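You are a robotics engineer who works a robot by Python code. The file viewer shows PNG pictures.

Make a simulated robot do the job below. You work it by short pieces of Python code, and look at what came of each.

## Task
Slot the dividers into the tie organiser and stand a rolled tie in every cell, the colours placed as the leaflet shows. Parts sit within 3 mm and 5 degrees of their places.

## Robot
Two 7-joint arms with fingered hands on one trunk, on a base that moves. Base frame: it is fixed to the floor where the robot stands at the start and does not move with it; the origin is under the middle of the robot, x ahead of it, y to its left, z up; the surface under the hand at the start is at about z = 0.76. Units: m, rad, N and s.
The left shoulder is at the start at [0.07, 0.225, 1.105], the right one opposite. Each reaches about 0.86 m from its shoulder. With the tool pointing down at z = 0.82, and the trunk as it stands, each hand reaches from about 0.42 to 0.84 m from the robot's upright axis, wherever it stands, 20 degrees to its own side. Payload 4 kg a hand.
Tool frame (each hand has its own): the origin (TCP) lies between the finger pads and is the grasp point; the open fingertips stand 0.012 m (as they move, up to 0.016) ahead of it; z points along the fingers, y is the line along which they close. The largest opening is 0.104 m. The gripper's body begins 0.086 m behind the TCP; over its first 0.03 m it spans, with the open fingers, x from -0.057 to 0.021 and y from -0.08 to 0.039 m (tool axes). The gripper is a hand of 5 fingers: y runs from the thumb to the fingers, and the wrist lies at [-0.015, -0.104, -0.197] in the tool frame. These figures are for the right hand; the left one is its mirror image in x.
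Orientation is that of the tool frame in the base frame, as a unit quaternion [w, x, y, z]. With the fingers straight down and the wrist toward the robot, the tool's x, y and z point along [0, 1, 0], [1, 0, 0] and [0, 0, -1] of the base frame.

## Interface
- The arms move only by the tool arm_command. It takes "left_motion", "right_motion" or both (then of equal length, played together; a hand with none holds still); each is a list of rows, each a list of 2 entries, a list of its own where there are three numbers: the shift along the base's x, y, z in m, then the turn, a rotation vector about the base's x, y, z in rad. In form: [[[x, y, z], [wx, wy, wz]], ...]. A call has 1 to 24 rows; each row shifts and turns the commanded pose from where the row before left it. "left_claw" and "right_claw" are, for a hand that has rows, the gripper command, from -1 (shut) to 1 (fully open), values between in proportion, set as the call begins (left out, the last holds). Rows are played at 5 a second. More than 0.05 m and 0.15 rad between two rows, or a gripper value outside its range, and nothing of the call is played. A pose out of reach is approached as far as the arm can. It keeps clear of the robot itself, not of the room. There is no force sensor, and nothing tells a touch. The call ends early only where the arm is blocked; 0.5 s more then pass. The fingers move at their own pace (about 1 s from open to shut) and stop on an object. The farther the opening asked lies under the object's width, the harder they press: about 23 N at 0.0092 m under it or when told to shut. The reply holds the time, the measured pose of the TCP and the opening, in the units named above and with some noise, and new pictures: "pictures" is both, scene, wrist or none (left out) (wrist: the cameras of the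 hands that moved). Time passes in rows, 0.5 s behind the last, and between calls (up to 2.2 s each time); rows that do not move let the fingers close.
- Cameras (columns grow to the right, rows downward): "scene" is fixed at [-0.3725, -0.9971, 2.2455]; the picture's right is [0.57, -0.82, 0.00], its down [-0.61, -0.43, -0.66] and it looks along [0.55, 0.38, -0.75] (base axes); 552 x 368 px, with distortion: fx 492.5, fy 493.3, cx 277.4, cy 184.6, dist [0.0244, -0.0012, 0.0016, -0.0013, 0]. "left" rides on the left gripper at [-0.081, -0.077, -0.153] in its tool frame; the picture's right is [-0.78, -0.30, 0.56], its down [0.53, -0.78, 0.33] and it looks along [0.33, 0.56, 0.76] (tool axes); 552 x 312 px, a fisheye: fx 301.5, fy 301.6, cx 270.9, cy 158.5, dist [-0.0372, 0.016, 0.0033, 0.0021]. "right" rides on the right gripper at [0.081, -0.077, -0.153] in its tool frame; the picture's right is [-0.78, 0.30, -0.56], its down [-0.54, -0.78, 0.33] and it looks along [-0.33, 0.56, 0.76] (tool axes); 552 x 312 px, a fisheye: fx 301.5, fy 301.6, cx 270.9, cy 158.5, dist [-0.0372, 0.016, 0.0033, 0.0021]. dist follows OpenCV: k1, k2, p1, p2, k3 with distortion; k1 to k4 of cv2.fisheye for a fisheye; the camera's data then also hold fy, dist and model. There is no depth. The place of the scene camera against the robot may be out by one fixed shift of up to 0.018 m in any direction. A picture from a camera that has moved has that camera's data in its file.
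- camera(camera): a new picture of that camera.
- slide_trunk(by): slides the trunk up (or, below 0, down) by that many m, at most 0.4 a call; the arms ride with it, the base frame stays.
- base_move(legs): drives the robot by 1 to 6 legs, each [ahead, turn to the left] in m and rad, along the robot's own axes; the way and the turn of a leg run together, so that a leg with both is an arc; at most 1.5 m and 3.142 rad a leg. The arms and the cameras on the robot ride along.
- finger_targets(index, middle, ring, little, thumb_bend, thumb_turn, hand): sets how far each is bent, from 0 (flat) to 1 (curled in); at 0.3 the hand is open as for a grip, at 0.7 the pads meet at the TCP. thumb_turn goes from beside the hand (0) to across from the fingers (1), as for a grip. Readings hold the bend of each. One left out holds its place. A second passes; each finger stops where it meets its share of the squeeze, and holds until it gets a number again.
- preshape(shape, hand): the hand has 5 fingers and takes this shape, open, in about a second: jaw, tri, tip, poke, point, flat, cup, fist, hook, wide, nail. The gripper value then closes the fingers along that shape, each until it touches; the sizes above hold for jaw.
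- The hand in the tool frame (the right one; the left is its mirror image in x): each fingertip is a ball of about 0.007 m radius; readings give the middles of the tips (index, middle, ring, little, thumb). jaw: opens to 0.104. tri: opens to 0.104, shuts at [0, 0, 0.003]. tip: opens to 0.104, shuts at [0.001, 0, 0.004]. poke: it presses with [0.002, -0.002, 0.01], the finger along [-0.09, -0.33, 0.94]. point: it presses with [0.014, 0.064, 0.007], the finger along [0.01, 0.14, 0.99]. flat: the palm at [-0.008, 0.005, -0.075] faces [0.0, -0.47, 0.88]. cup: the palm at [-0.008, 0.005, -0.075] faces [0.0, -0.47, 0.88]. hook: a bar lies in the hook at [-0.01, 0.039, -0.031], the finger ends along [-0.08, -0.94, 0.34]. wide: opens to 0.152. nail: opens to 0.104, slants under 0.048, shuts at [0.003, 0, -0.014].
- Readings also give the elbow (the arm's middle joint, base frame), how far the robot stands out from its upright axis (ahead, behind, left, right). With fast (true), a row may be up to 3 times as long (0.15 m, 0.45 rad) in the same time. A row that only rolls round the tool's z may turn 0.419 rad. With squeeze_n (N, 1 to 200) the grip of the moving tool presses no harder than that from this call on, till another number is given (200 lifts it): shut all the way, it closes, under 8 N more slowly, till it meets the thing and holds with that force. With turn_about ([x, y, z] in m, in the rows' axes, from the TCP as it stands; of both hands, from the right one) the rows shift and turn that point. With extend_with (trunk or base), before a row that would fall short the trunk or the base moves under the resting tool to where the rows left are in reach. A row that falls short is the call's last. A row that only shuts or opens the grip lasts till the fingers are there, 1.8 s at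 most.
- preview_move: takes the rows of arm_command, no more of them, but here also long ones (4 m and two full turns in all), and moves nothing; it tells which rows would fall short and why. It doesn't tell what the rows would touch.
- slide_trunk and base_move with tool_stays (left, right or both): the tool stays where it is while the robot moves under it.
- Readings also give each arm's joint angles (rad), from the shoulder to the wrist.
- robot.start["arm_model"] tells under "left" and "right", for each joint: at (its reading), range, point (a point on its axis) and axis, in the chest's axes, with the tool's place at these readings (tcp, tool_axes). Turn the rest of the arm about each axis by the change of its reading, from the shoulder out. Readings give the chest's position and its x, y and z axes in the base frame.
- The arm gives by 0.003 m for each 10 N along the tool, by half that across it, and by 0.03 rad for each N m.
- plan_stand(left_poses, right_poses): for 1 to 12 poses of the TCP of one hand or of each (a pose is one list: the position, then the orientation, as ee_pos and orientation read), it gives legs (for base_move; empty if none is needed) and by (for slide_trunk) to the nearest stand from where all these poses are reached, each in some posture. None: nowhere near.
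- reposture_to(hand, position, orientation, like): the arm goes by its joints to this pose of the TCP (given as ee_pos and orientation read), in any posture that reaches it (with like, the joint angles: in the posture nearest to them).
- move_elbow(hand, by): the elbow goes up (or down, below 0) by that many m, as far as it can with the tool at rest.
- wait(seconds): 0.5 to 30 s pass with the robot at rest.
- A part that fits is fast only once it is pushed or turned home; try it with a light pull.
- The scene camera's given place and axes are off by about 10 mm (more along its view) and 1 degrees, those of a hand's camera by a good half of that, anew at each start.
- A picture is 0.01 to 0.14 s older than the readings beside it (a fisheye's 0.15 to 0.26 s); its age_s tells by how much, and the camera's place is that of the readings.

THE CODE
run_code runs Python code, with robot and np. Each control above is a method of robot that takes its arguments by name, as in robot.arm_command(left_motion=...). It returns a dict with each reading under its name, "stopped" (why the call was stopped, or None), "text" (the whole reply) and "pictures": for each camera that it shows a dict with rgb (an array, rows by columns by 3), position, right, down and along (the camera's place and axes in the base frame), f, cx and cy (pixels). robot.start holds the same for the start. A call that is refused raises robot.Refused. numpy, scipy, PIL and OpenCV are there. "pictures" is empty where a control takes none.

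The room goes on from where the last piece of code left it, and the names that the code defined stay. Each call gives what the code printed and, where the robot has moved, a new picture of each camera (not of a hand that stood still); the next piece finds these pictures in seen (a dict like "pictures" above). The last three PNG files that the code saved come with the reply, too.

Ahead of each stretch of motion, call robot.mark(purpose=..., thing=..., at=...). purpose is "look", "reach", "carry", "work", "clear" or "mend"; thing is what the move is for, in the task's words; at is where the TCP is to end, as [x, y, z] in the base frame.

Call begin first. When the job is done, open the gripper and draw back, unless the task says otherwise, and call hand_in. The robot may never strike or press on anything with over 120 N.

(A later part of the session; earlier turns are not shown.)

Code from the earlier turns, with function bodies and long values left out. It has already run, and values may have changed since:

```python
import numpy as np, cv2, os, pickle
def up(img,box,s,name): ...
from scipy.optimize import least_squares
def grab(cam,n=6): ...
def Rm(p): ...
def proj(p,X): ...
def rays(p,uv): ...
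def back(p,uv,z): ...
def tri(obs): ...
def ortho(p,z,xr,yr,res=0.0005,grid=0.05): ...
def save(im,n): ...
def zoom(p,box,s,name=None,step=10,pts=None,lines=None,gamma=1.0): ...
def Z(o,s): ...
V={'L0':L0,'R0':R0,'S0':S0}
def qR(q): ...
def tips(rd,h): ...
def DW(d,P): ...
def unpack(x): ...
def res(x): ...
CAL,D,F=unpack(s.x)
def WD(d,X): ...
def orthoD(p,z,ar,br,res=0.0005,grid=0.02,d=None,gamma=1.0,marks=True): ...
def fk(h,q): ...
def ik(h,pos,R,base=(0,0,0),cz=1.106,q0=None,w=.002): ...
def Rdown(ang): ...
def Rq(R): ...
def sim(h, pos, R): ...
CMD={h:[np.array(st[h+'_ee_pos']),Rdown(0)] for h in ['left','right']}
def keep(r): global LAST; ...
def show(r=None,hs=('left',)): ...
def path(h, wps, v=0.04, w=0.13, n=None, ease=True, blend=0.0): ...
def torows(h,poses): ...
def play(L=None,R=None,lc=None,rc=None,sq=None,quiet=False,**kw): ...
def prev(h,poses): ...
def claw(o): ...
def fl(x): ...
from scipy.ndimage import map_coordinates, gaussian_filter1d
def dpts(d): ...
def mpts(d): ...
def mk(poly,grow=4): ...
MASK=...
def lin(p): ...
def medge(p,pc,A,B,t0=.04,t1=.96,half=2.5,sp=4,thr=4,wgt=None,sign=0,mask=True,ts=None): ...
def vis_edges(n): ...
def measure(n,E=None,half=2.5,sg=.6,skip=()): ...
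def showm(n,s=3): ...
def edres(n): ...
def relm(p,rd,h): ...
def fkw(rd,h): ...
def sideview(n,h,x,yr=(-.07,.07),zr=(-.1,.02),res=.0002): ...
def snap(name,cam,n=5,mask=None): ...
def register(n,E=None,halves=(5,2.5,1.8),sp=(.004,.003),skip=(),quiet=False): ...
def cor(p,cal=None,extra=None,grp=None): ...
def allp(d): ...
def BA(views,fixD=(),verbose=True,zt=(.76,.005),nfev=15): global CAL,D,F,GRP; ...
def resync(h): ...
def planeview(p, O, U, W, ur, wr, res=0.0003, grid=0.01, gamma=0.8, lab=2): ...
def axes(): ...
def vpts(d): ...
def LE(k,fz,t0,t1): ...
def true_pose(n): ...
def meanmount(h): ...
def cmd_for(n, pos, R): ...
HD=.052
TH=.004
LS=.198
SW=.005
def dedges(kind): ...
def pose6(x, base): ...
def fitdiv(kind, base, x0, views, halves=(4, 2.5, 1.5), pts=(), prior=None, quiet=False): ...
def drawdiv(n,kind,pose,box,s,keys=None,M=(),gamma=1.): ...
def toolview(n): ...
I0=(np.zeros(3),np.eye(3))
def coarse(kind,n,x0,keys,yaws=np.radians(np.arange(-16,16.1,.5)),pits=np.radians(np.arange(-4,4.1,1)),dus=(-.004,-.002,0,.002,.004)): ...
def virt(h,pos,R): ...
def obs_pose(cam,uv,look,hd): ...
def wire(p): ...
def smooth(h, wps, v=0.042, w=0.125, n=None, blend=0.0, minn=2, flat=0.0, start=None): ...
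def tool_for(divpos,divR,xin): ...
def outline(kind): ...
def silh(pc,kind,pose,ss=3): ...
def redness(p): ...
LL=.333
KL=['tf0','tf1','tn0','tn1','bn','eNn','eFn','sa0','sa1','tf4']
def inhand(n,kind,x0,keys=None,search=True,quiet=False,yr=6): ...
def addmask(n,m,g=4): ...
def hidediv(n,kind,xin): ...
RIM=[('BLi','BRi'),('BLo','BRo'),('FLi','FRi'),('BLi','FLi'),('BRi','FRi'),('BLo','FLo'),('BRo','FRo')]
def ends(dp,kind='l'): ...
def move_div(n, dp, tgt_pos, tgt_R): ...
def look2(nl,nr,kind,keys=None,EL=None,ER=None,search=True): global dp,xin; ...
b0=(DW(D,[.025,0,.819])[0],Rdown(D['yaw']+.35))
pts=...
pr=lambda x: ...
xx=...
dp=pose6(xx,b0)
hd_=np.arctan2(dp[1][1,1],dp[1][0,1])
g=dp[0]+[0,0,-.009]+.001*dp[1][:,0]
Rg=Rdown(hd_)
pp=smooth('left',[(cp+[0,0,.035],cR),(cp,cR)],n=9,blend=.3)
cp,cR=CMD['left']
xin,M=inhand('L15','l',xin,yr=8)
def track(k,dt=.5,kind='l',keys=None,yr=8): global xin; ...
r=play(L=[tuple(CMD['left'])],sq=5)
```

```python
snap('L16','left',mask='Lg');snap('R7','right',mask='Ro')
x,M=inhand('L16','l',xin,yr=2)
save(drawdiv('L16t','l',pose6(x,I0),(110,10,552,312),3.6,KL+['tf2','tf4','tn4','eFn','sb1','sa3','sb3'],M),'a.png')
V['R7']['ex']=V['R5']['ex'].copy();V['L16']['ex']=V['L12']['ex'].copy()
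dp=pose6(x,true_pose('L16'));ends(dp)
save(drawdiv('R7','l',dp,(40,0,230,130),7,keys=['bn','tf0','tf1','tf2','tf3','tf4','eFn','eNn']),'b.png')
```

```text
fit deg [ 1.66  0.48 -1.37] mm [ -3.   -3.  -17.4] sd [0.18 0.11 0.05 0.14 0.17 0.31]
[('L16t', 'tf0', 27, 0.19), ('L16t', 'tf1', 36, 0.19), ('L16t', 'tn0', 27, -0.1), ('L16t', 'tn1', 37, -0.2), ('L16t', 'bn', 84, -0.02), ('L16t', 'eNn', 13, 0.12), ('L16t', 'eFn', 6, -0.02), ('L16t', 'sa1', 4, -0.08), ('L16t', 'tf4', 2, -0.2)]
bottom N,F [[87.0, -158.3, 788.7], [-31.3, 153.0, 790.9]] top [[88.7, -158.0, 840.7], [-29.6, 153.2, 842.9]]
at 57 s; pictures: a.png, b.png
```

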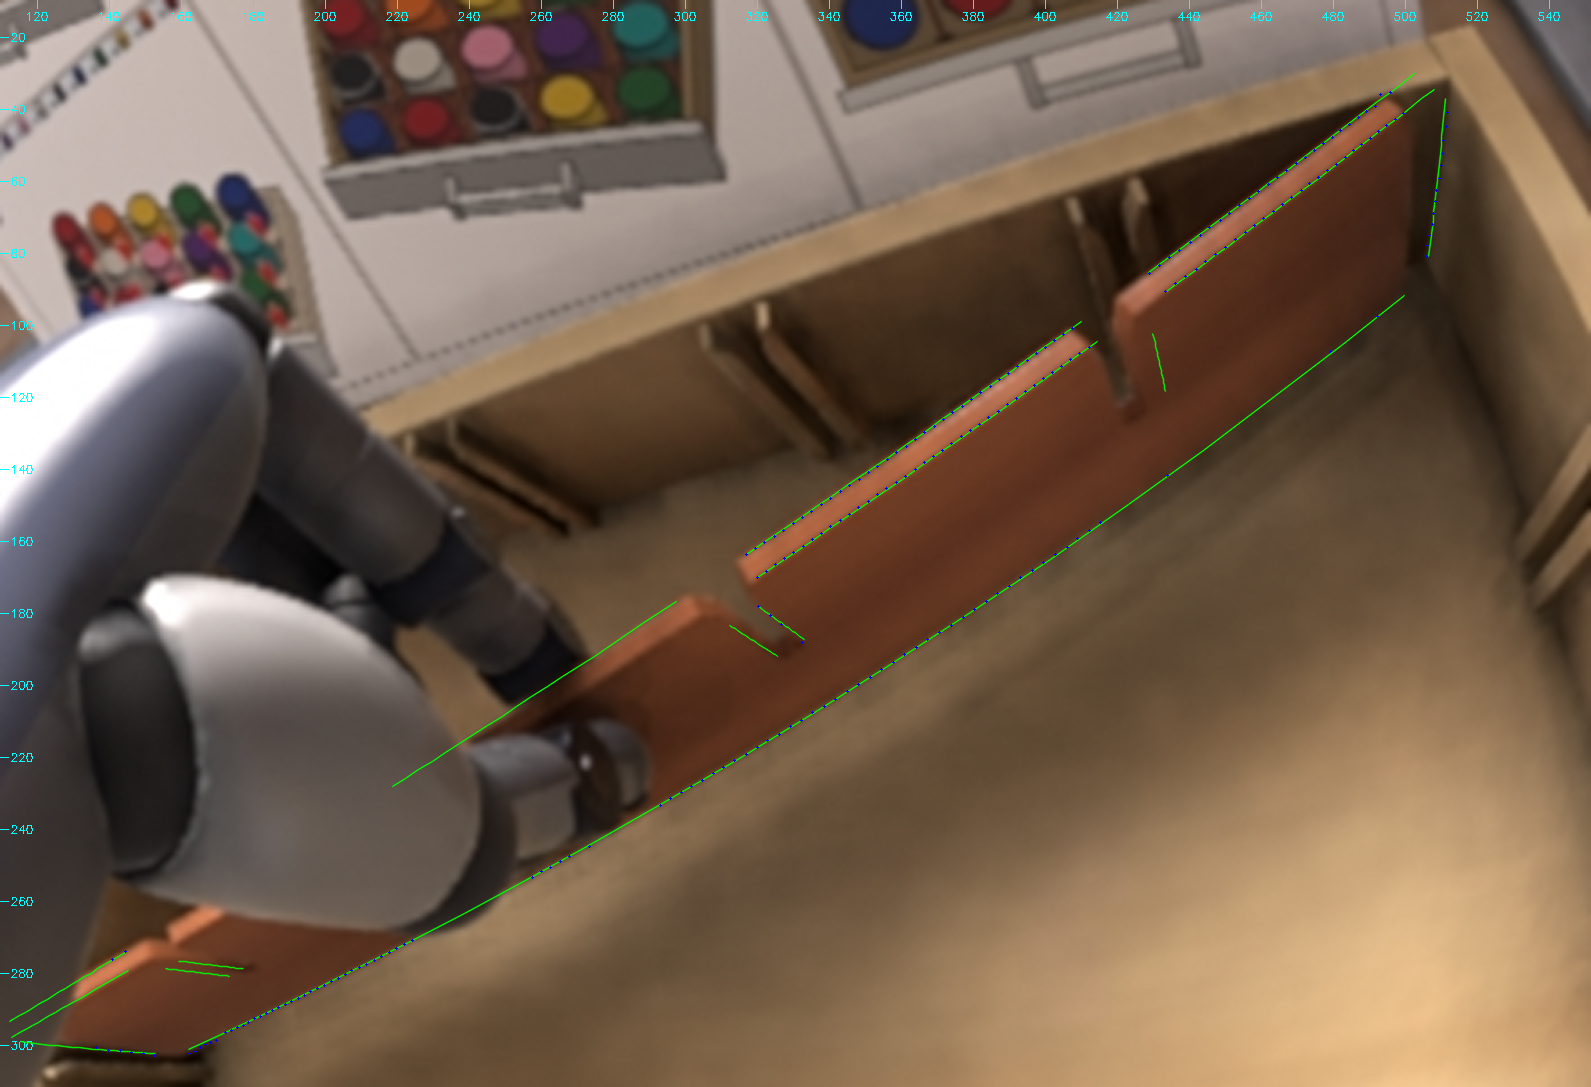

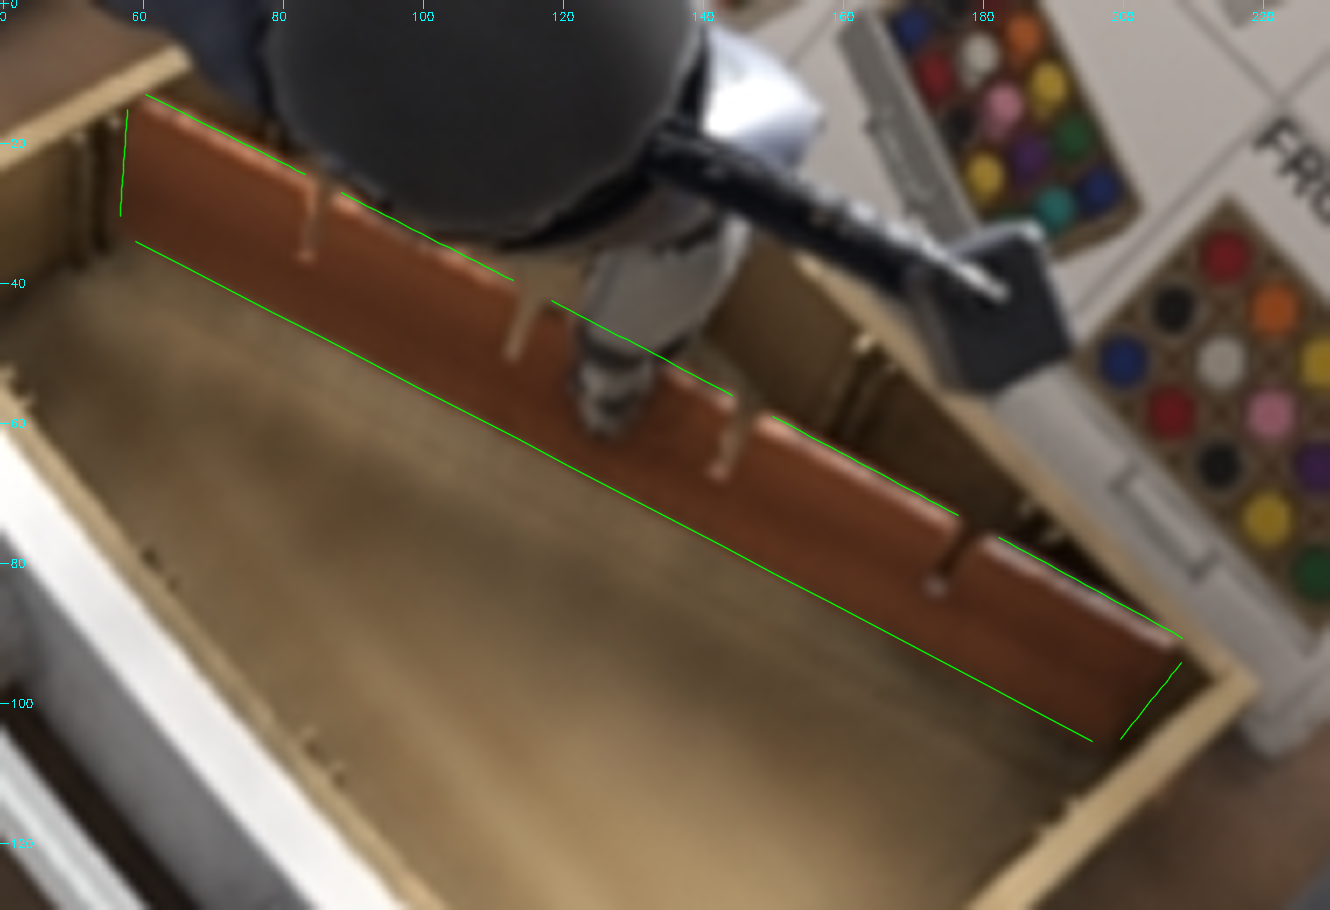

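```python
CW=np.array([1,-1.8,.8],np.float32)
def chan(p):
    if 'ch' not in p: p['ch']=p['rgb'].astype(np.float32)@CW
    return p['ch']
def poly(kind):
    if kind=='l':
        L=LL/2;P=[(-L,0)]
        for s in [-.102,-.034,.034,.102]: P+=[(s-.0045,0),(s-SW/2,.005),(s-SW/2,.0265),(s+SW/2,.0265),(s+SW/2,.005),(s+.0045,0)]
        P+=[(L,0),(L,HD-.005),(L-.002,HD),(-L+.002,HD),(-L,HD-.005)]
    else:
        L=LS/2;P=[(-L,0),(L,0),(L,HD-.005),(L-.002,HD)]
        for s in [.034,-.034]: P+=[(s+.0045,HD),(s+SW/2,HD-.005),(s+SW/2,.0255),(s-SW/2,.0255),(s-SW/2,HD-.005),(s-.0045,HD)]
        P+=[(-L+.002,HD),(-L,HD-.005)]
    return np.array(P)
def contour(p,pc,kind,pose,half,step=.0025,thr=2.5,excl=None):
    o,R=pose;P=poly(kind);S=silh(pc,kind,pose,ss=4);Xs=[];Ts=[];tag=[]
    for i,(a,b) in enumerate(zip(P,np.roll(P,-1,0))):
        l=np.linalg.norm(b-a)
        if l<.01: continue
        u=np.linspace(.002/l,1-.002/l,max(3,int(l/step)));Q=a+u[:,None]*(b-a)
        kindt='h' if abs(b[0]-a[0])>abs(b[1]-a[1]) else ('e' if l>.03 else 's')
        nm={'h':'top' if a[1]<.01 else 'bot','e':'N' if a[0]<0 else 'F','s':'slot%+d'%round(a[0]*1000)}[kindt]
        for w in (-TH/2,TH/2):
            Xs.append(np.c_[Q[:,0],np.full(len(Q),w),Q[:,1]]);Ts.append(np.tile([(b-a)[0]/l,0,(b-a)[1]/l],(len(Q),1)));tag+=[nm]*len(Q)
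    X=np.vstack(Xs);T=np.vstack(Ts);tag=np.array(tag)
    uv=proj(pc,o+X@R.T);tg=proj(pc,o+(X+1e-4*T)@R.T)-uv;tg/=np.linalg.norm(tg,axis=1)[:,None];nr=np.c_[-tg[:,1],tg[:,0]]
    sm=lambda Q:map_coordinates(S,[Q[:,1],Q[:,0]],order=1)
    s1,s2,s0=sm(uv+1.1*nr),sm(uv-1.1*nr),sm(uv);fl_=s1>s2;nr[fl_]*=-1
    ok=(np.abs(s1-s2)>.75)&(np.abs(s0-.5)<.2)&(uv[:,0]>3)&(uv[:,0]<548)&(uv[:,1]>3)&(uv[:,1]<308)
    ii=lambda m:m[np.clip(uv[:,1],0,311).astype(int),np.clip(uv[:,0],0,551).astype(int)]
    ok&=~ii(p.get('hmask',p['mask']))
    if excl is not None: ok&=~excl(X,tag)
    X,uv,nr,tg,tag=X[ok],uv[ok],nr[ok],tg[ok],tag[ok]
    if not len(X): return X,uv,nr,tag
    s=np.arange(-half-2,half+2.01,.1);I=chan(p);pr=0
    for e in (-1,0,1):
        Q=uv[:,None,:]+s[None,:,None]*nr[:,None,:]+e*tg[:,None,:]
        pr=pr+cv2.remap(I,Q[...,0].astype(np.float32),Q[...,1].astype(np.float32),cv2.INTER_CUBIC,borderMode=cv2.BORDER_REPLICATE)/3
    g=-gaussian_filter1d(pr,6,axis=1,order=1)*10
    k=np.argmax(np.where(np.abs(s)<=half+.01,g,-1e9),1);ok=(g[np.arange(len(k)),k]>thr)&(np.abs(s[k])<half-.05)
    return X[ok],(uv+s[k][:,None]*nr)[ok],nr[ok],tag[ok]
def fit2(kind,base,x0,views,halves=(8,5,3,2),prior=None,quiet=False,excl=None):
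    x=np.array(x0,float);PC={n:cor(V[n]) for n in views}
    for half in halves:
        M=[(n,)+contour(V[n],PC[n],kind,pose6(x,base),half,excl=excl and (lambda X,t:excl(n,X,t))) for n in views];M=[m for m in M if len(m[1])]
        SG=[]
        for m in M:
            cnt={t:(m[4]==t).sum() for t in set(m[4])};SG.append(np.array([(.6 if t[:2]=='sl' else .35)*max(1,np.sqrt(cnt[t]/10)) for t in m[4]]))
        def f(x,parts=False):
            o,R=pose6(x,base);r=[((proj(PC[n],o+X@R.T)-uv)*nr).sum(1) for n,X,uv,nr,tag in M]
            if parts: return r
            c=max(.5,half/4);r=np.concatenate([e/np.sqrt(np.sqrt(1+(e/c)**2))/sg for e,sg in zip(r,SG)])
            return np.r_[r,prior(x) if prior else (x-x0)/[.2,.2,.2,.01,.003,.005]]
        s=least_squares(f,x,x_scale=[.01]*3+[.001]*3);x=s.x
    rr=f(x,True);good=sum((np.abs(e)<.7).sum() for e in rr)
    if not quiet:
        print('fit deg',np.degrees(x[:3]).round(2),'mm',(x[3:]*1000).round(1),'sd',(np.sqrt(np.diag(np.linalg.inv(s.jac.T@s.jac)))*[57.3,57.3,57.3,1000,1000,1000]).round(2),'good',good)
        for m,e in zip(M,rr): print('  ',m[0],[(str(t),int((m[4]==t).sum()),round(float(np.median(e[m[4]==t])),2)) for t in sorted(set(m[4]))])
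    return x,M,good
def inhand(n,kind,x0,quiet=False,yaws=(0,),excl=None):
    t=toolview(n);V[t]['hmask']=MASK['Lg'];best=None
    pr=lambda x:(x-np.r_[0,0,0,x0[3],-.0005,x0[5]])/[.1,.1,.5,.01,.0015,.003]
    for y in yaws:
        x=np.array(x0,float);x[2]+=np.radians(y)
        try: x,M,g=fit2(kind,I0,x,[t],prior=pr,quiet=True,excl=excl)
        except Exception as e: continue
        if best is None or g>best[2]: best=(x,M,g)
    return fit2(kind,I0,best[0],[t],halves=(2,),prior=pr,quiet=quiet,excl=excl)
def draw2(n,kind,pose,box,s,M=(),gamma=.8):
    pc=cor(V[n]);c=zoom(pc,box,s,step=20,gamma=gamma);o,R=pose;Q=outline(kind)
    uv=proj(pc,o+np.c_[Q[:,0],np.full(len(Q),-TH/2),Q[:,1]]@R.T);cv2.polylines(c,[np.round(((uv-box[:2]+.5)*s-.5)*16).astype(np.int32)],True,(0,255,0),1,cv2.LINE_AA,4)
    for m in M:
        if m[0]==n:
            for q in m[2]: cv2.circle(c,tuple(np.round((q-box[:2]+.5)*s-.5).astype(int).tolist()),1,(0,0,255),-1)
    return c
x0=np.array([.02,0,0,0.001,0,-.012])
for n in ['L13','L14','L15','L10','L16']:
    x,M,g=inhand(n,'l',x0 if n!='L10' else np.array([0,0,0,.003,0,-.008]),yaws=(0,) if n!='L15' else (8,))
save(draw2('L16t','l',pose6(x,I0),(110,10,552,312),3.6,M),'a.png')
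xin=x;dp=pose6(x,true_pose('L16'));ends(dp)
save(draw2('R7','l',dp,(40,0,230,130),7),'b.png')
```

```text
fit deg [-0.85 -0.06  0.04] mm [-0.2 -0.9 -7.1] sd [0.16 0.12 0.04 0.12 0.12 0.27] good 170
   L13t [('F', 11, -0.09), ('N', 16, -0.2), ('bot', 84, 0.25), ('slot-104', 6, -0.53), ('slot-32', 8, -0.13), ('slot-37', 4, 0.46), ('slot-99', 4, 0.34), ('top', 57, 0.07)]
fit deg [-0.32 -0.07  0.02] mm [ -0.2  -0.3 -11.5] sd [0.17 0.12 0.03 0.13 0.12 0.26] good 168
   L14t [('F', 10, -0.12), ('N', 17, -0.15), ('bot', 92, 0.21), ('slot-104', 8, -0.78), ('slot-32', 5, -0.78), ('slot-37', 4, 0.17), ('slot-99', 4, 0.34), ('top', 53, 0.01)]
fit deg [4.94 0.87 8.35] mm [ -0.6   1.  -12.3] sd [0.14 0.13 0.04 0.11 0.12 0.29] good 161
   L15t [('F', 4, -0.09), ('N', 15, -0.11), ('bot', 85, 0.09), ('slot-104', 6, 0.06), ('slot-32', 8, -0.13), ('slot-37', 4, 0.28), ('slot-99', 5, 0.29), ('top', 43, -0.0)]
fit deg [ 1.2   0.66 -0.42] mm [ 1.4 -0.1 -7.2] sd [0.15 0.11 0.04 0.12 0.14 0.27] good 191
   L10t [('F', 4, -0.05), ('N', 16, -0.15), ('bot', 107, 0.03), ('slot-104', 6, -0.7), ('slot-32', 8, -0.43), ('slot-37', 4, 0.03), ('slot-99', 4, 0.25), ('top', 50, 0.02)]
fit deg [ 3.    1.36 -1.89] mm [ -1.2   0.1 -11.8] sd [0.16 0.1  0.04 0.11 0.12 0.23] good 193
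   L16t [('F', 9, -0.04), ('N', 16, -0.2), ('bot', 104, 0.21), ('slot-104', 7, -1.0), ('slot-32', 8, -0.33), ('slot-37', 5, 0.13), ('slot-99', 5, 0.39), ('top', 56, 0.1)]
bottom N,F [[89.3, -154.7, 780.5], [-31.6, 155.5, 788.0]] top [[92.3, -154.8, 832.4], [-28.5, 155.4, 839.9]]
at 57 s; pictures: a.png, b.png
```

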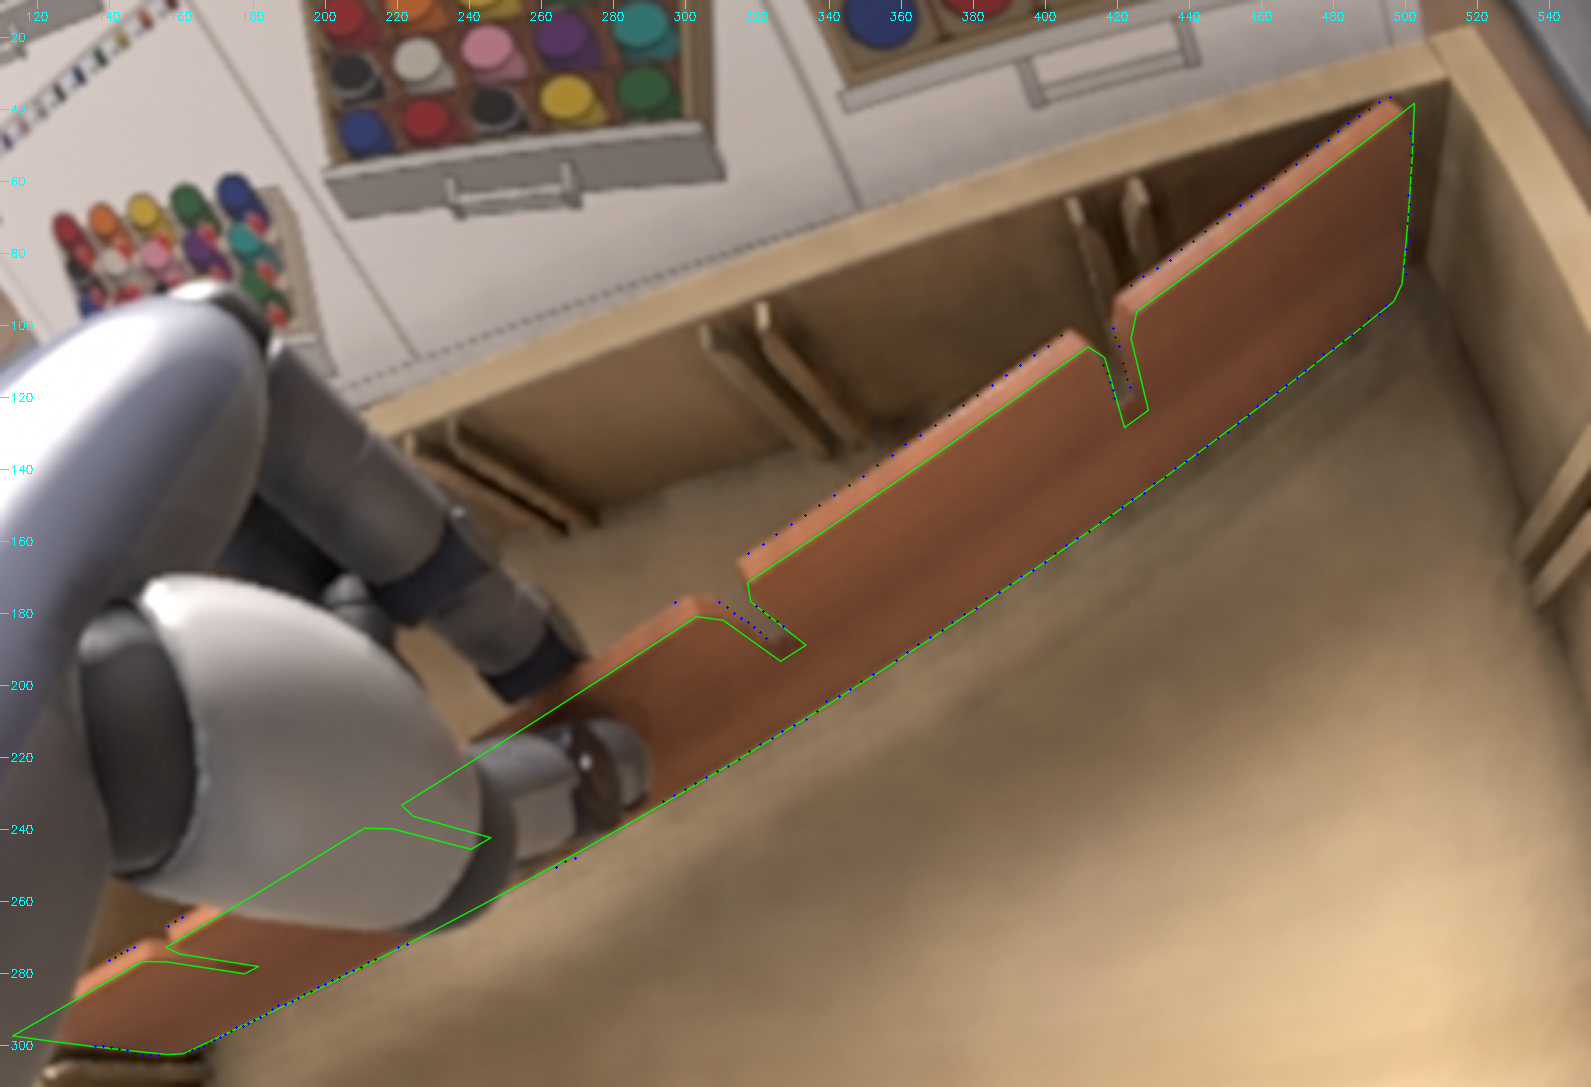

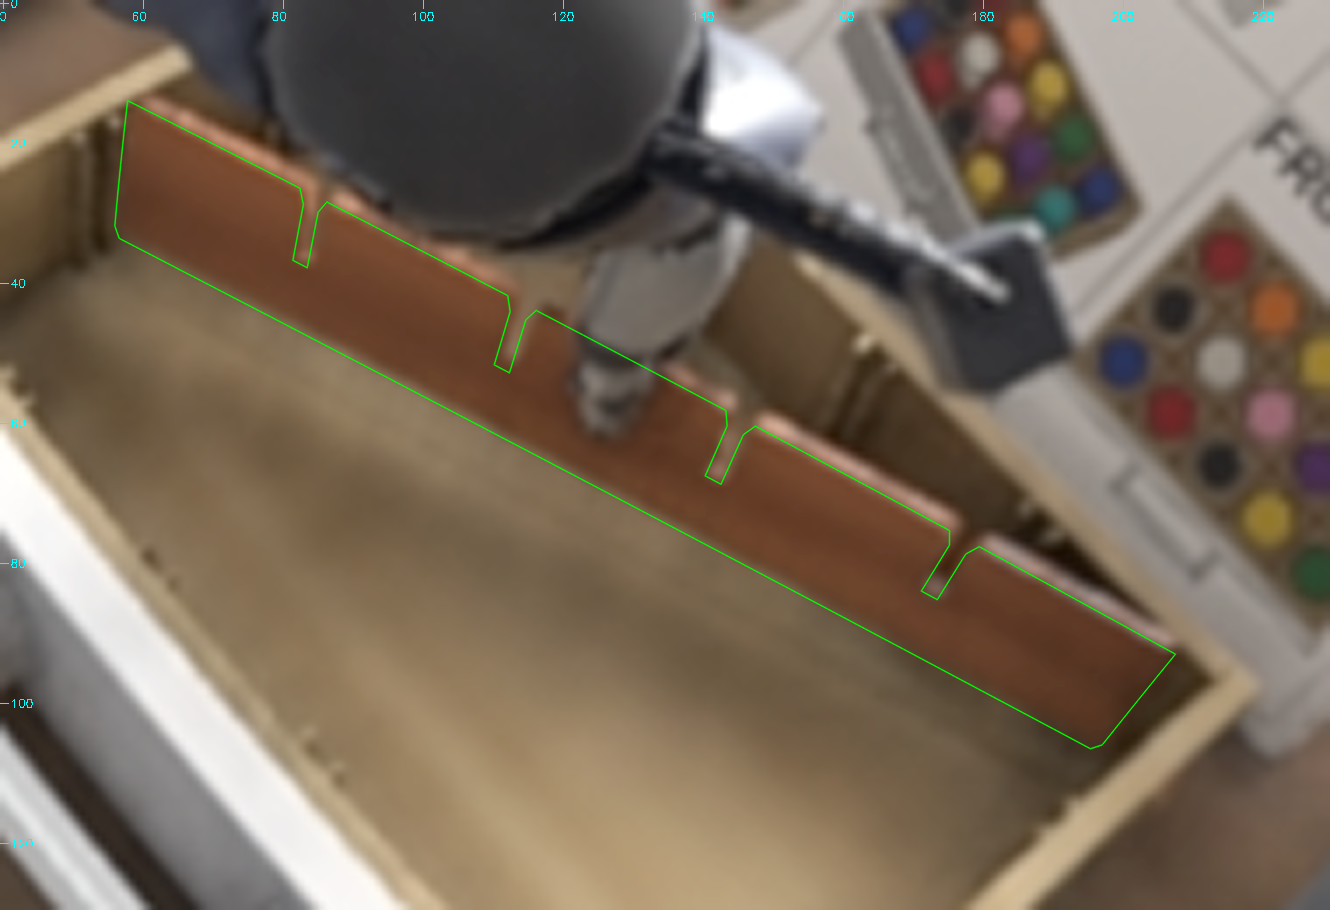

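```python
def track(k,dt=.5,kind='l',yaws=(0,-3,3)):
    global xin
    for i in range(k):
        r=keep(robot.wait(seconds=dt))
        snap('Lw','left',n=2,mask='Lg');x,M,g=inhand('Lw',kind,xin,quiet=True,yaws=yaws)
        print(r['clock'],np.degrees(x[:3]).round(2),(x[3:]*1000).round(1),g,np.array(r['left_fingertips'])[[0,1,4]].tolist(),r['left_bend'])
        if g<(110 if kind=='l' else 60): print('lost');break
        xin=x
hd_=np.arctan2(dp[1][1,1],dp[1][0,1]);c=dp[0].copy();c[2]=.8195
cp,cR=move_div('L16',dp,c,Rdown(hd_))
robot.mark(purpose='mend',thing='long divider',at=fl(cp))
r=play(L=smooth('left',[(cp,cR)],n=4))
snap('L17','left',mask='Lg');xin,M,g=inhand('L17','l',xin,yaws=(0,-3,3))
r=play(L=[(cp,cR)],lc=claw(.0008),sq=200);print(r['left_fingertips'],r['left_bend'])
track(2)
```

```text
left D [ 0.034  -0.0001  0.8087] err mm [ 1.  -0.4  1.2] rot mrad [ 3. -0. -1.] open 0.0002 q [ 1.04  0.34 -1.25  1.73  0.39 -1.95  1.76] stopped None t 57.8
fit deg [ 3.26  1.12 -1.86] mm [ -1.1   0.3 -11.5] sd [0.17 0.1  0.03 0.11 0.12 0.23] good 180
   L17t [('F', 9, -0.01), ('N', 15, -0.13), ('bot', 100, 0.12), ('slot-104', 6, -0.92), ('slot-32', 7, -0.49), ('slot-37', 5, -0.11), ('slot-99', 5, 0.17), ('top', 56, 0.1)]
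left D [0.0339 0.0006 0.8072] err mm [ 1.   0.3 -0.3] rot mrad [ 2.  2. -1.] open 0.0002 q [ 1.04  0.34 -1.25  1.73  0.39 -1.94  1.76] stopped None t 58.7
[[-0.0004, 0.0071, 0.0051], [0.0092, -0.0031, -0.0581], [0.025, -0.004, -0.0649], [0.0376, -0.0042, -0.0699], [-0.0006, -0.0043, 0.0022]] [0.67, 1.0, 1.0, 1.0, 0.71, 1.0]
59.2 [9.15 0.89 0.41] [ -1.    3.3 -12.6] 199 [[-0.0004, 0.0071, 0.0051], [0.0089, -0.003, -0.0586], [-0.0006, -0.0043, 0.0022]] [0.67, 1.0, 1.0, 1.0, 0.71, 1.0]
59.7 [9.18 0.89 0.41] [ -0.9   3.3 -12.6] 196 [[-0.0004, 0.0071, 0.0051], [0.0089, -0.003, -0.0586], [-0.0006, -0.0043, 0.0022]] [0.67, 1.0, 1.0, 1.0, 0.71, 1.0]
at 60 s; pictures: scene, left
```

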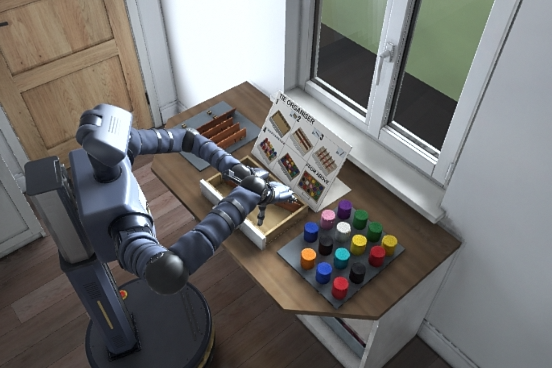

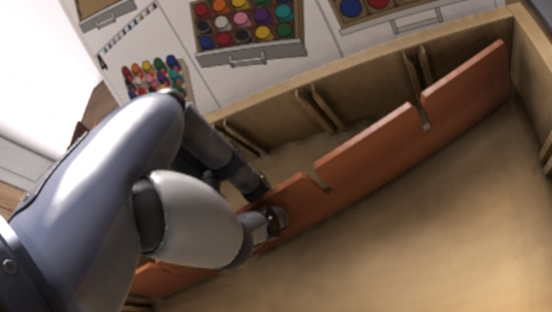

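```python
snap('L18','left',mask='Lg');xin,M,g=inhand('L18','l',xin);V['L18']['ex']=V['L12']['ex'].copy()
dp=pose6(xin,true_pose('L18'));ends(dp)
hd_=np.arctan2(dp[1][1,1],dp[1][0,1]);c=dp[0].copy();c[2]=.8195+.02
cp,cR=move_div('L18',dp,c,Rdown(hd_))
pp=smooth('left',[(cp,cR)],n=5);print(prev('left',pp))
robot.mark(purpose='mend',thing='long divider',at=fl(cp))
r=play(L=pp)
track(5)
```

```text
fit deg [9.24 0.98 0.38] mm [ -1.    3.3 -12.8] sd [0.18 0.1  0.04 0.1  0.13 0.22] good 189
   L18t [('F', 7, -0.2), ('N', 17, -0.02), ('bot', 109, 0.1), ('slot-104', 7, -0.06), ('slot-32', 8, -0.25), ('slot-37', 6, 0.1), ('slot-99', 6, 0.36), ('top', 50, 0.0)]
bottom N,F [[82.0, -158.2, 770.0], [-26.3, 156.6, 770.3]] top [[87.5, -156.4, 821.7], [-20.9, 158.4, 822.0]]
every row is in reach
left fingertips at the last pose, as now bent (base frame): [[0.631, -0.228, 0.821], [0.61, -0.219, 0.883], [0.606, -0.203, 0.888], [0.603, -0.191, 0.893], [0.619, -0.229, 0.822]]
left D [0.0332 0.0009 0.826 ] err mm [-1.2  0.5  0.8] rot mrad [ 1.  5. -2.] open 0.0002 q [ 1.07  0.33 -1.3   1.76  0.32 -2.    1.78] stopped None t 61.2
61.7 [9.14 0.96 1.19] [ -0.8   3.2 -12.8] 185 [[-0.0013, 0.0059, 0.0047], [0.0089, -0.003, -0.0586], [0.0003, -0.0062, 0.0023]] [0.67, 1.0, 1.0, 1.0, 0.71, 1.0]
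62.2 [9.09 1.05 1.15] [ -0.9   3.2 -12.8] 193 [[-0.0013, 0.0059, 0.0047], [0.0089, -0.003, -0.0586], [0.0003, -0.0062, 0.0023]] [0.67, 1.0, 1.0, 1.0, 0.71, 1.0]
62.7 [9.06 1.01 1.15] [ -0.8   3.2 -12.7] 190 [[-0.0013, 0.0059, 0.0047], [0.0089, -0.003, -0.0586], [0.0003, -0.0062, 0.0023]] [0.67, 1.0, 1.0, 1.0, 0.71, 1.0]
63.2 [9.25 1.01 1.18] [ -0.8   3.3 -12.6] 183 [[-0.0013, 0.0059, 0.0047], [0.0089, -0.003, -0.0586], [0.0003, -0.0062, 0.0023]] [0.67, 1.0, 1.0, 1.0, 0.71, 1.0]
63.7 [9.16 1.04 1.17] [ -0.9   3.3 -12.7] 192 [[-0.0013, 0.0059, 0.0047], [0.0089, -0.003, -0.0586], [0.0003, -0.0062, 0.0023]] [0.67, 1.0, 1.0, 1.0, 0.71, 1.0]
at 64 s; pictures: scene, left
```

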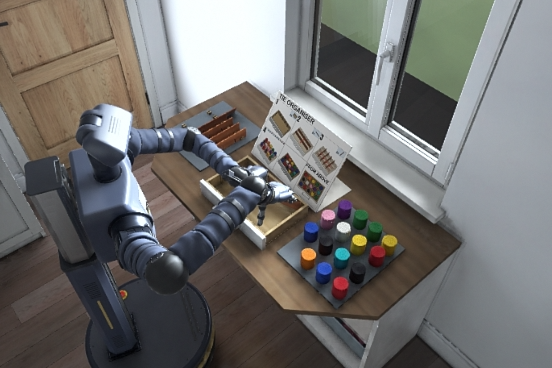

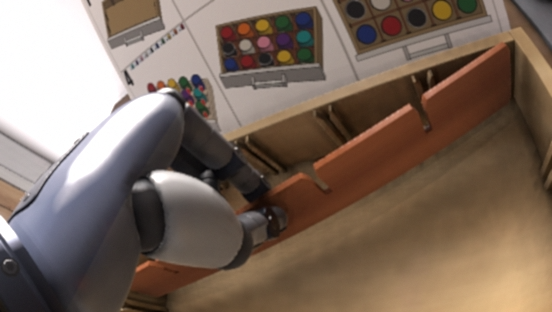

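```python
snap('L19','left',mask='Lg');xin,M,g=inhand('L19','l',xin,quiet=True);hidediv('L19','l',xin)
register('L19',E=RIM,sp=(.003,.002))
dp=pose6(xin,true_pose('L19'));ends(dp)
hd_=np.arctan2(dp[1][1,1],dp[1][0,1]);c=dp[0].copy();c[2]=.838+HD
w1=move_div('L19',dp,c,Rdown(hd_))
w2=move_div('L19',dp,DW(D,[.034,0,.838+HD])[0],Rdown(D['yaw']+.04))
w3=move_div('L19',dp,DW(D,[.034,0,.831+HD])[0],Rdown(D['yaw']))
pp=smooth('left',[w1,w2,w3],v=.02,w=.08,blend=.5);print(len(pp),prev('left',pp))
for p,R in pp: 
    dR=R@CMD['left'][1].T;ends((p+dR@(dp[0]-CMD['left'][0]),dR@dp[1]))
```

```text
L19 ex [ 1.4 -1.5 -2.   0.3  2.1  1.9] sd [2.3 2.9 2.3 1.  0.9 1.1]
L19 [('BLi-BRi', 47, 0.22), ('BLo-BRo', 30, -0.44), ('BRi-FRi', 18, 0.08), ('BRo-FRo', 14, -0.07)]
bottom N,F [[85.4, -155.2, 788.8], [-18.3, 161.2, 788.8]] top [[85.5, -155.2, 840.8], [-18.2, 161.3, 840.8]]
10 every row is in reach
left fingertips at the last pose, as now bent (base frame): [[0.629, -0.233, 0.863], [0.612, -0.218, 0.925], [0.613, -0.202, 0.93], [0.614, -0.19, 0.935], [0.617, -0.23, 0.864]]
bottom N,F [[85.4, -155.2, 792.0], [-18.3, 161.2, 791.9]] top [[85.5, -155.2, 844.0], [-18.2, 161.3, 843.9]]
bottom N,F [[85.5, -155.2, 801.1], [-18.2, 161.2, 801.0]] top [[85.5, -155.2, 853.1], [-18.2, 161.3, 853.0]]
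bottom N,F [[85.5, -155.2, 815.3], [-18.2, 161.2, 815.3]] top [[85.5, -155.2, 867.3], [-18.2, 161.3, 867.3]]
bottom N,F [[85.0, -155.4, 832.3], [-17.6, 161.4, 832.3]] top [[85.0, -155.4, 884.3], [-17.6, 161.4, 884.3]]
bottom N,F [[76.0, -158.6, 838.0], [-8.5, 163.4, 838.0]] top [[76.0, -158.6, 890.0], [-8.5, 163.4, 890.0]]
bottom N,F [[63.2, -162.3, 838.0], [4.5, 165.4, 838.0]] top [[63.2, -162.3, 890.0], [4.5, 165.4, 890.0]]
bottom N,F [[51.5, -164.8, 838.0], [16.3, 166.3, 838.0]] top [[51.5, -164.8, 890.0], [16.3, 166.3, 890.0]]
bottom N,F [[42.1, -166.1, 836.8], [25.8, 166.5, 836.8]] top [[42.1, -166.1, 888.8], [25.8, 166.5, 888.8]]
bottom N,F [[36.1, -166.5, 833.2], [31.9, 166.5, 833.2]] top [[36.1, -166.5, 885.2], [31.9, 166.5, 885.2]]
bottom N,F [[34.0, -166.5, 831.0], [34.0, 166.5, 831.0]] top [[34.0, -166.5, 883.0], [34.0, 166.5, 883.0]]
at 64 s; pictures: scene
```

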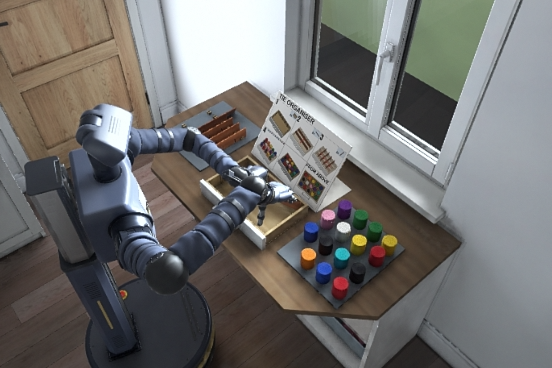

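```python
robot.mark(purpose='carry',thing='long divider',at=fl(w3[0]))
r=play(L=pp)
RIML=[('BLi','BRi'),('FLi','FRi'),('BLi','FLi'),('BRi','FRi'),('BLo','FLo'),('BRo','FRo')]
def handmask(nr,tp):
    m=np.zeros((312,552),np.uint8);pc=cor(V[nr])
    parts=[[[x_,y_,z_] for x_ in (-.014,.014) for y_,z_ in ((-.02,.012),(.02,.012),(-.045,-.04),(.045,-.04))],
           [[x_,y_,z_] for x_ in (-.025,.058) for y_,z_ in ((-.05,-.04),(.05,-.04),(-.08,-.12),(.04,-.12),(-.15,-.2),(-.06,-.24),(-.15,-.24))],
           [[x_,y_,z_] for x_ in (-.11,-.05) for y_ in (-.11,-.05) for z_ in (-.135,-.19)]+[[0,-.1,-.2]]]
    for P in parts: cv2.fillConvexPoly(m,cv2.convexHull(proj(pc,tp[0]+np.array(P)@tp[1].T).round().astype(np.int32)),1)
    return m
def look2(nl,nr,kind,EL=None,ER=None,yaws=(0,-2,2),excl=None,exl=None,joint=True):
    global xin,dp
    snap(nl,'left',n=6,mask='Lg');snap(nr,'right',n=6,mask='Ro')
    xin,M,g=inhand(nl,kind,xin,yaws=yaws,excl=exl);V[nl]['hmask']=MASK['Lg'];hidediv(nl,kind,xin)
    register(nl,E=EL or RIML,sp=(.003,.002))
    tp=true_pose(nl);dp=pose6(xin,tp)
    addmask(nr,handmask(nr,tp),2);V[nr]['hmask']=V[nr]['mask'].copy();addmask(nr,silh(cor(V[nr]),kind,dp),5)
    V[nr]['ex']=V['R5']['ex'].copy();register(nr,E=ER or RIML+[('PLf','PRf'),('PLb','PRb')],sp=(.003,.002),halves=(2.5,1.8))
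    print('left only:',end=' ');ends(dp,kind)
    if joint:
        xx,M2,g=fit2(kind,dp,np.zeros(6),[nl,nr],halves=(3,2),excl=excl);dj=pose6(xx,dp);print('both:',end=' ');ends(dj,kind);return dj,M2
    return dp,M
dj,M2=look2('L20','R8','l')
save(draw2('R8','l',dj,(60,0,240,140),8,M2),'b.png')
save(np.hstack([zoom(V['L20'],(130,240,230,312),8,gamma=.7),zoom(V['L20'],(460,50,552,122),8,gamma=.7)]),'c.png');save(showm('L20'),'a.png')
```

```text
left D [ 0.0355 -0.0031  0.8683] err mm [ 1.4 -0.9  0.9] rot mrad [ 2.  3. -4.] open 0.0002 q [ 1.34  0.48 -1.49  1.92  0.56 -1.75  1.72] stopped None t 66.2
fit deg [9.46 0.85 2.29] mm [ -0.8   3.1 -13. ] sd [0.17 0.11 0.04 0.13 0.13 0.23] good 190
   L20t [('F', 7, -0.04), ('N', 16, -0.16), ('bot', 110, 0.09), ('slot-104', 7, -0.59), ('slot-32', 7, 1.38), ('slot-37', 6, 0.58), ('slot-99', 6, 0.29), ('top', 45, 0.03)]
L20 ex [0.4 0.6 1.5 1.2 0.7 0.6] sd [2.5 2.8 2.1 1.  1.  1.3]
L20 [('BLi-BRi', 41, -0.01), ('BRi-FRi', 16, 0.03), ('BRo-FRo', 17, -0.02)]
R8 ex [-0.1  0.   2.   1.6  0.7 -0.5] sd [1.9 2.4 1.5 0.7 0.7 1. ]
R8 [('BLi-BRi', 11, 0.07), ('FLi-FRi', 40, -0.09), ('BLi-FLi', 6, 0.07), ('BRi-FRi', 15, -0.05), ('BLo-FLo', 7, -0.06), ('BRo-FRo', 21, 0.06), ('PLf-PRf', 46, 0.18), ('PLb-PRb', 46, -0.16)]
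left only: bottom N,F [[31.9, -167.9, 830.7], [36.8, 165.1, 829.3]] top [[32.1, -167.7, 882.7], [37.0, 165.3, 881.3]]
fit deg [-0.05 -0.04 -0.05] mm [-0.2  0.1  0.1] sd [0.16 0.1  0.04 0.11 0.14 0.22] good 243
   L20 [('F', 6, 0.01), ('N', 14, -0.17), ('bot', 106, -0.03), ('slot-104', 8, -0.7), ('slot-32', 6, 0.83), ('slot-37', 6, 0.07), ('slot-99', 6, 0.7), ('top', 44, 0.21)]
   R8 [('N', 19, -0.67), ('bot', 42, 0.31), ('slot-104', 4, 0.23), ('slot-99', 6, 0.53), ('top', 33, -1.02)]
both: bottom N,F [[32.1, -168.2, 830.6], [36.7, 164.8, 829.0]] top [[32.3, -167.9, 882.6], [36.9, 165.0, 881.0]]
at 66 s; pictures: scene, left, b.png, c.png, a.png
```

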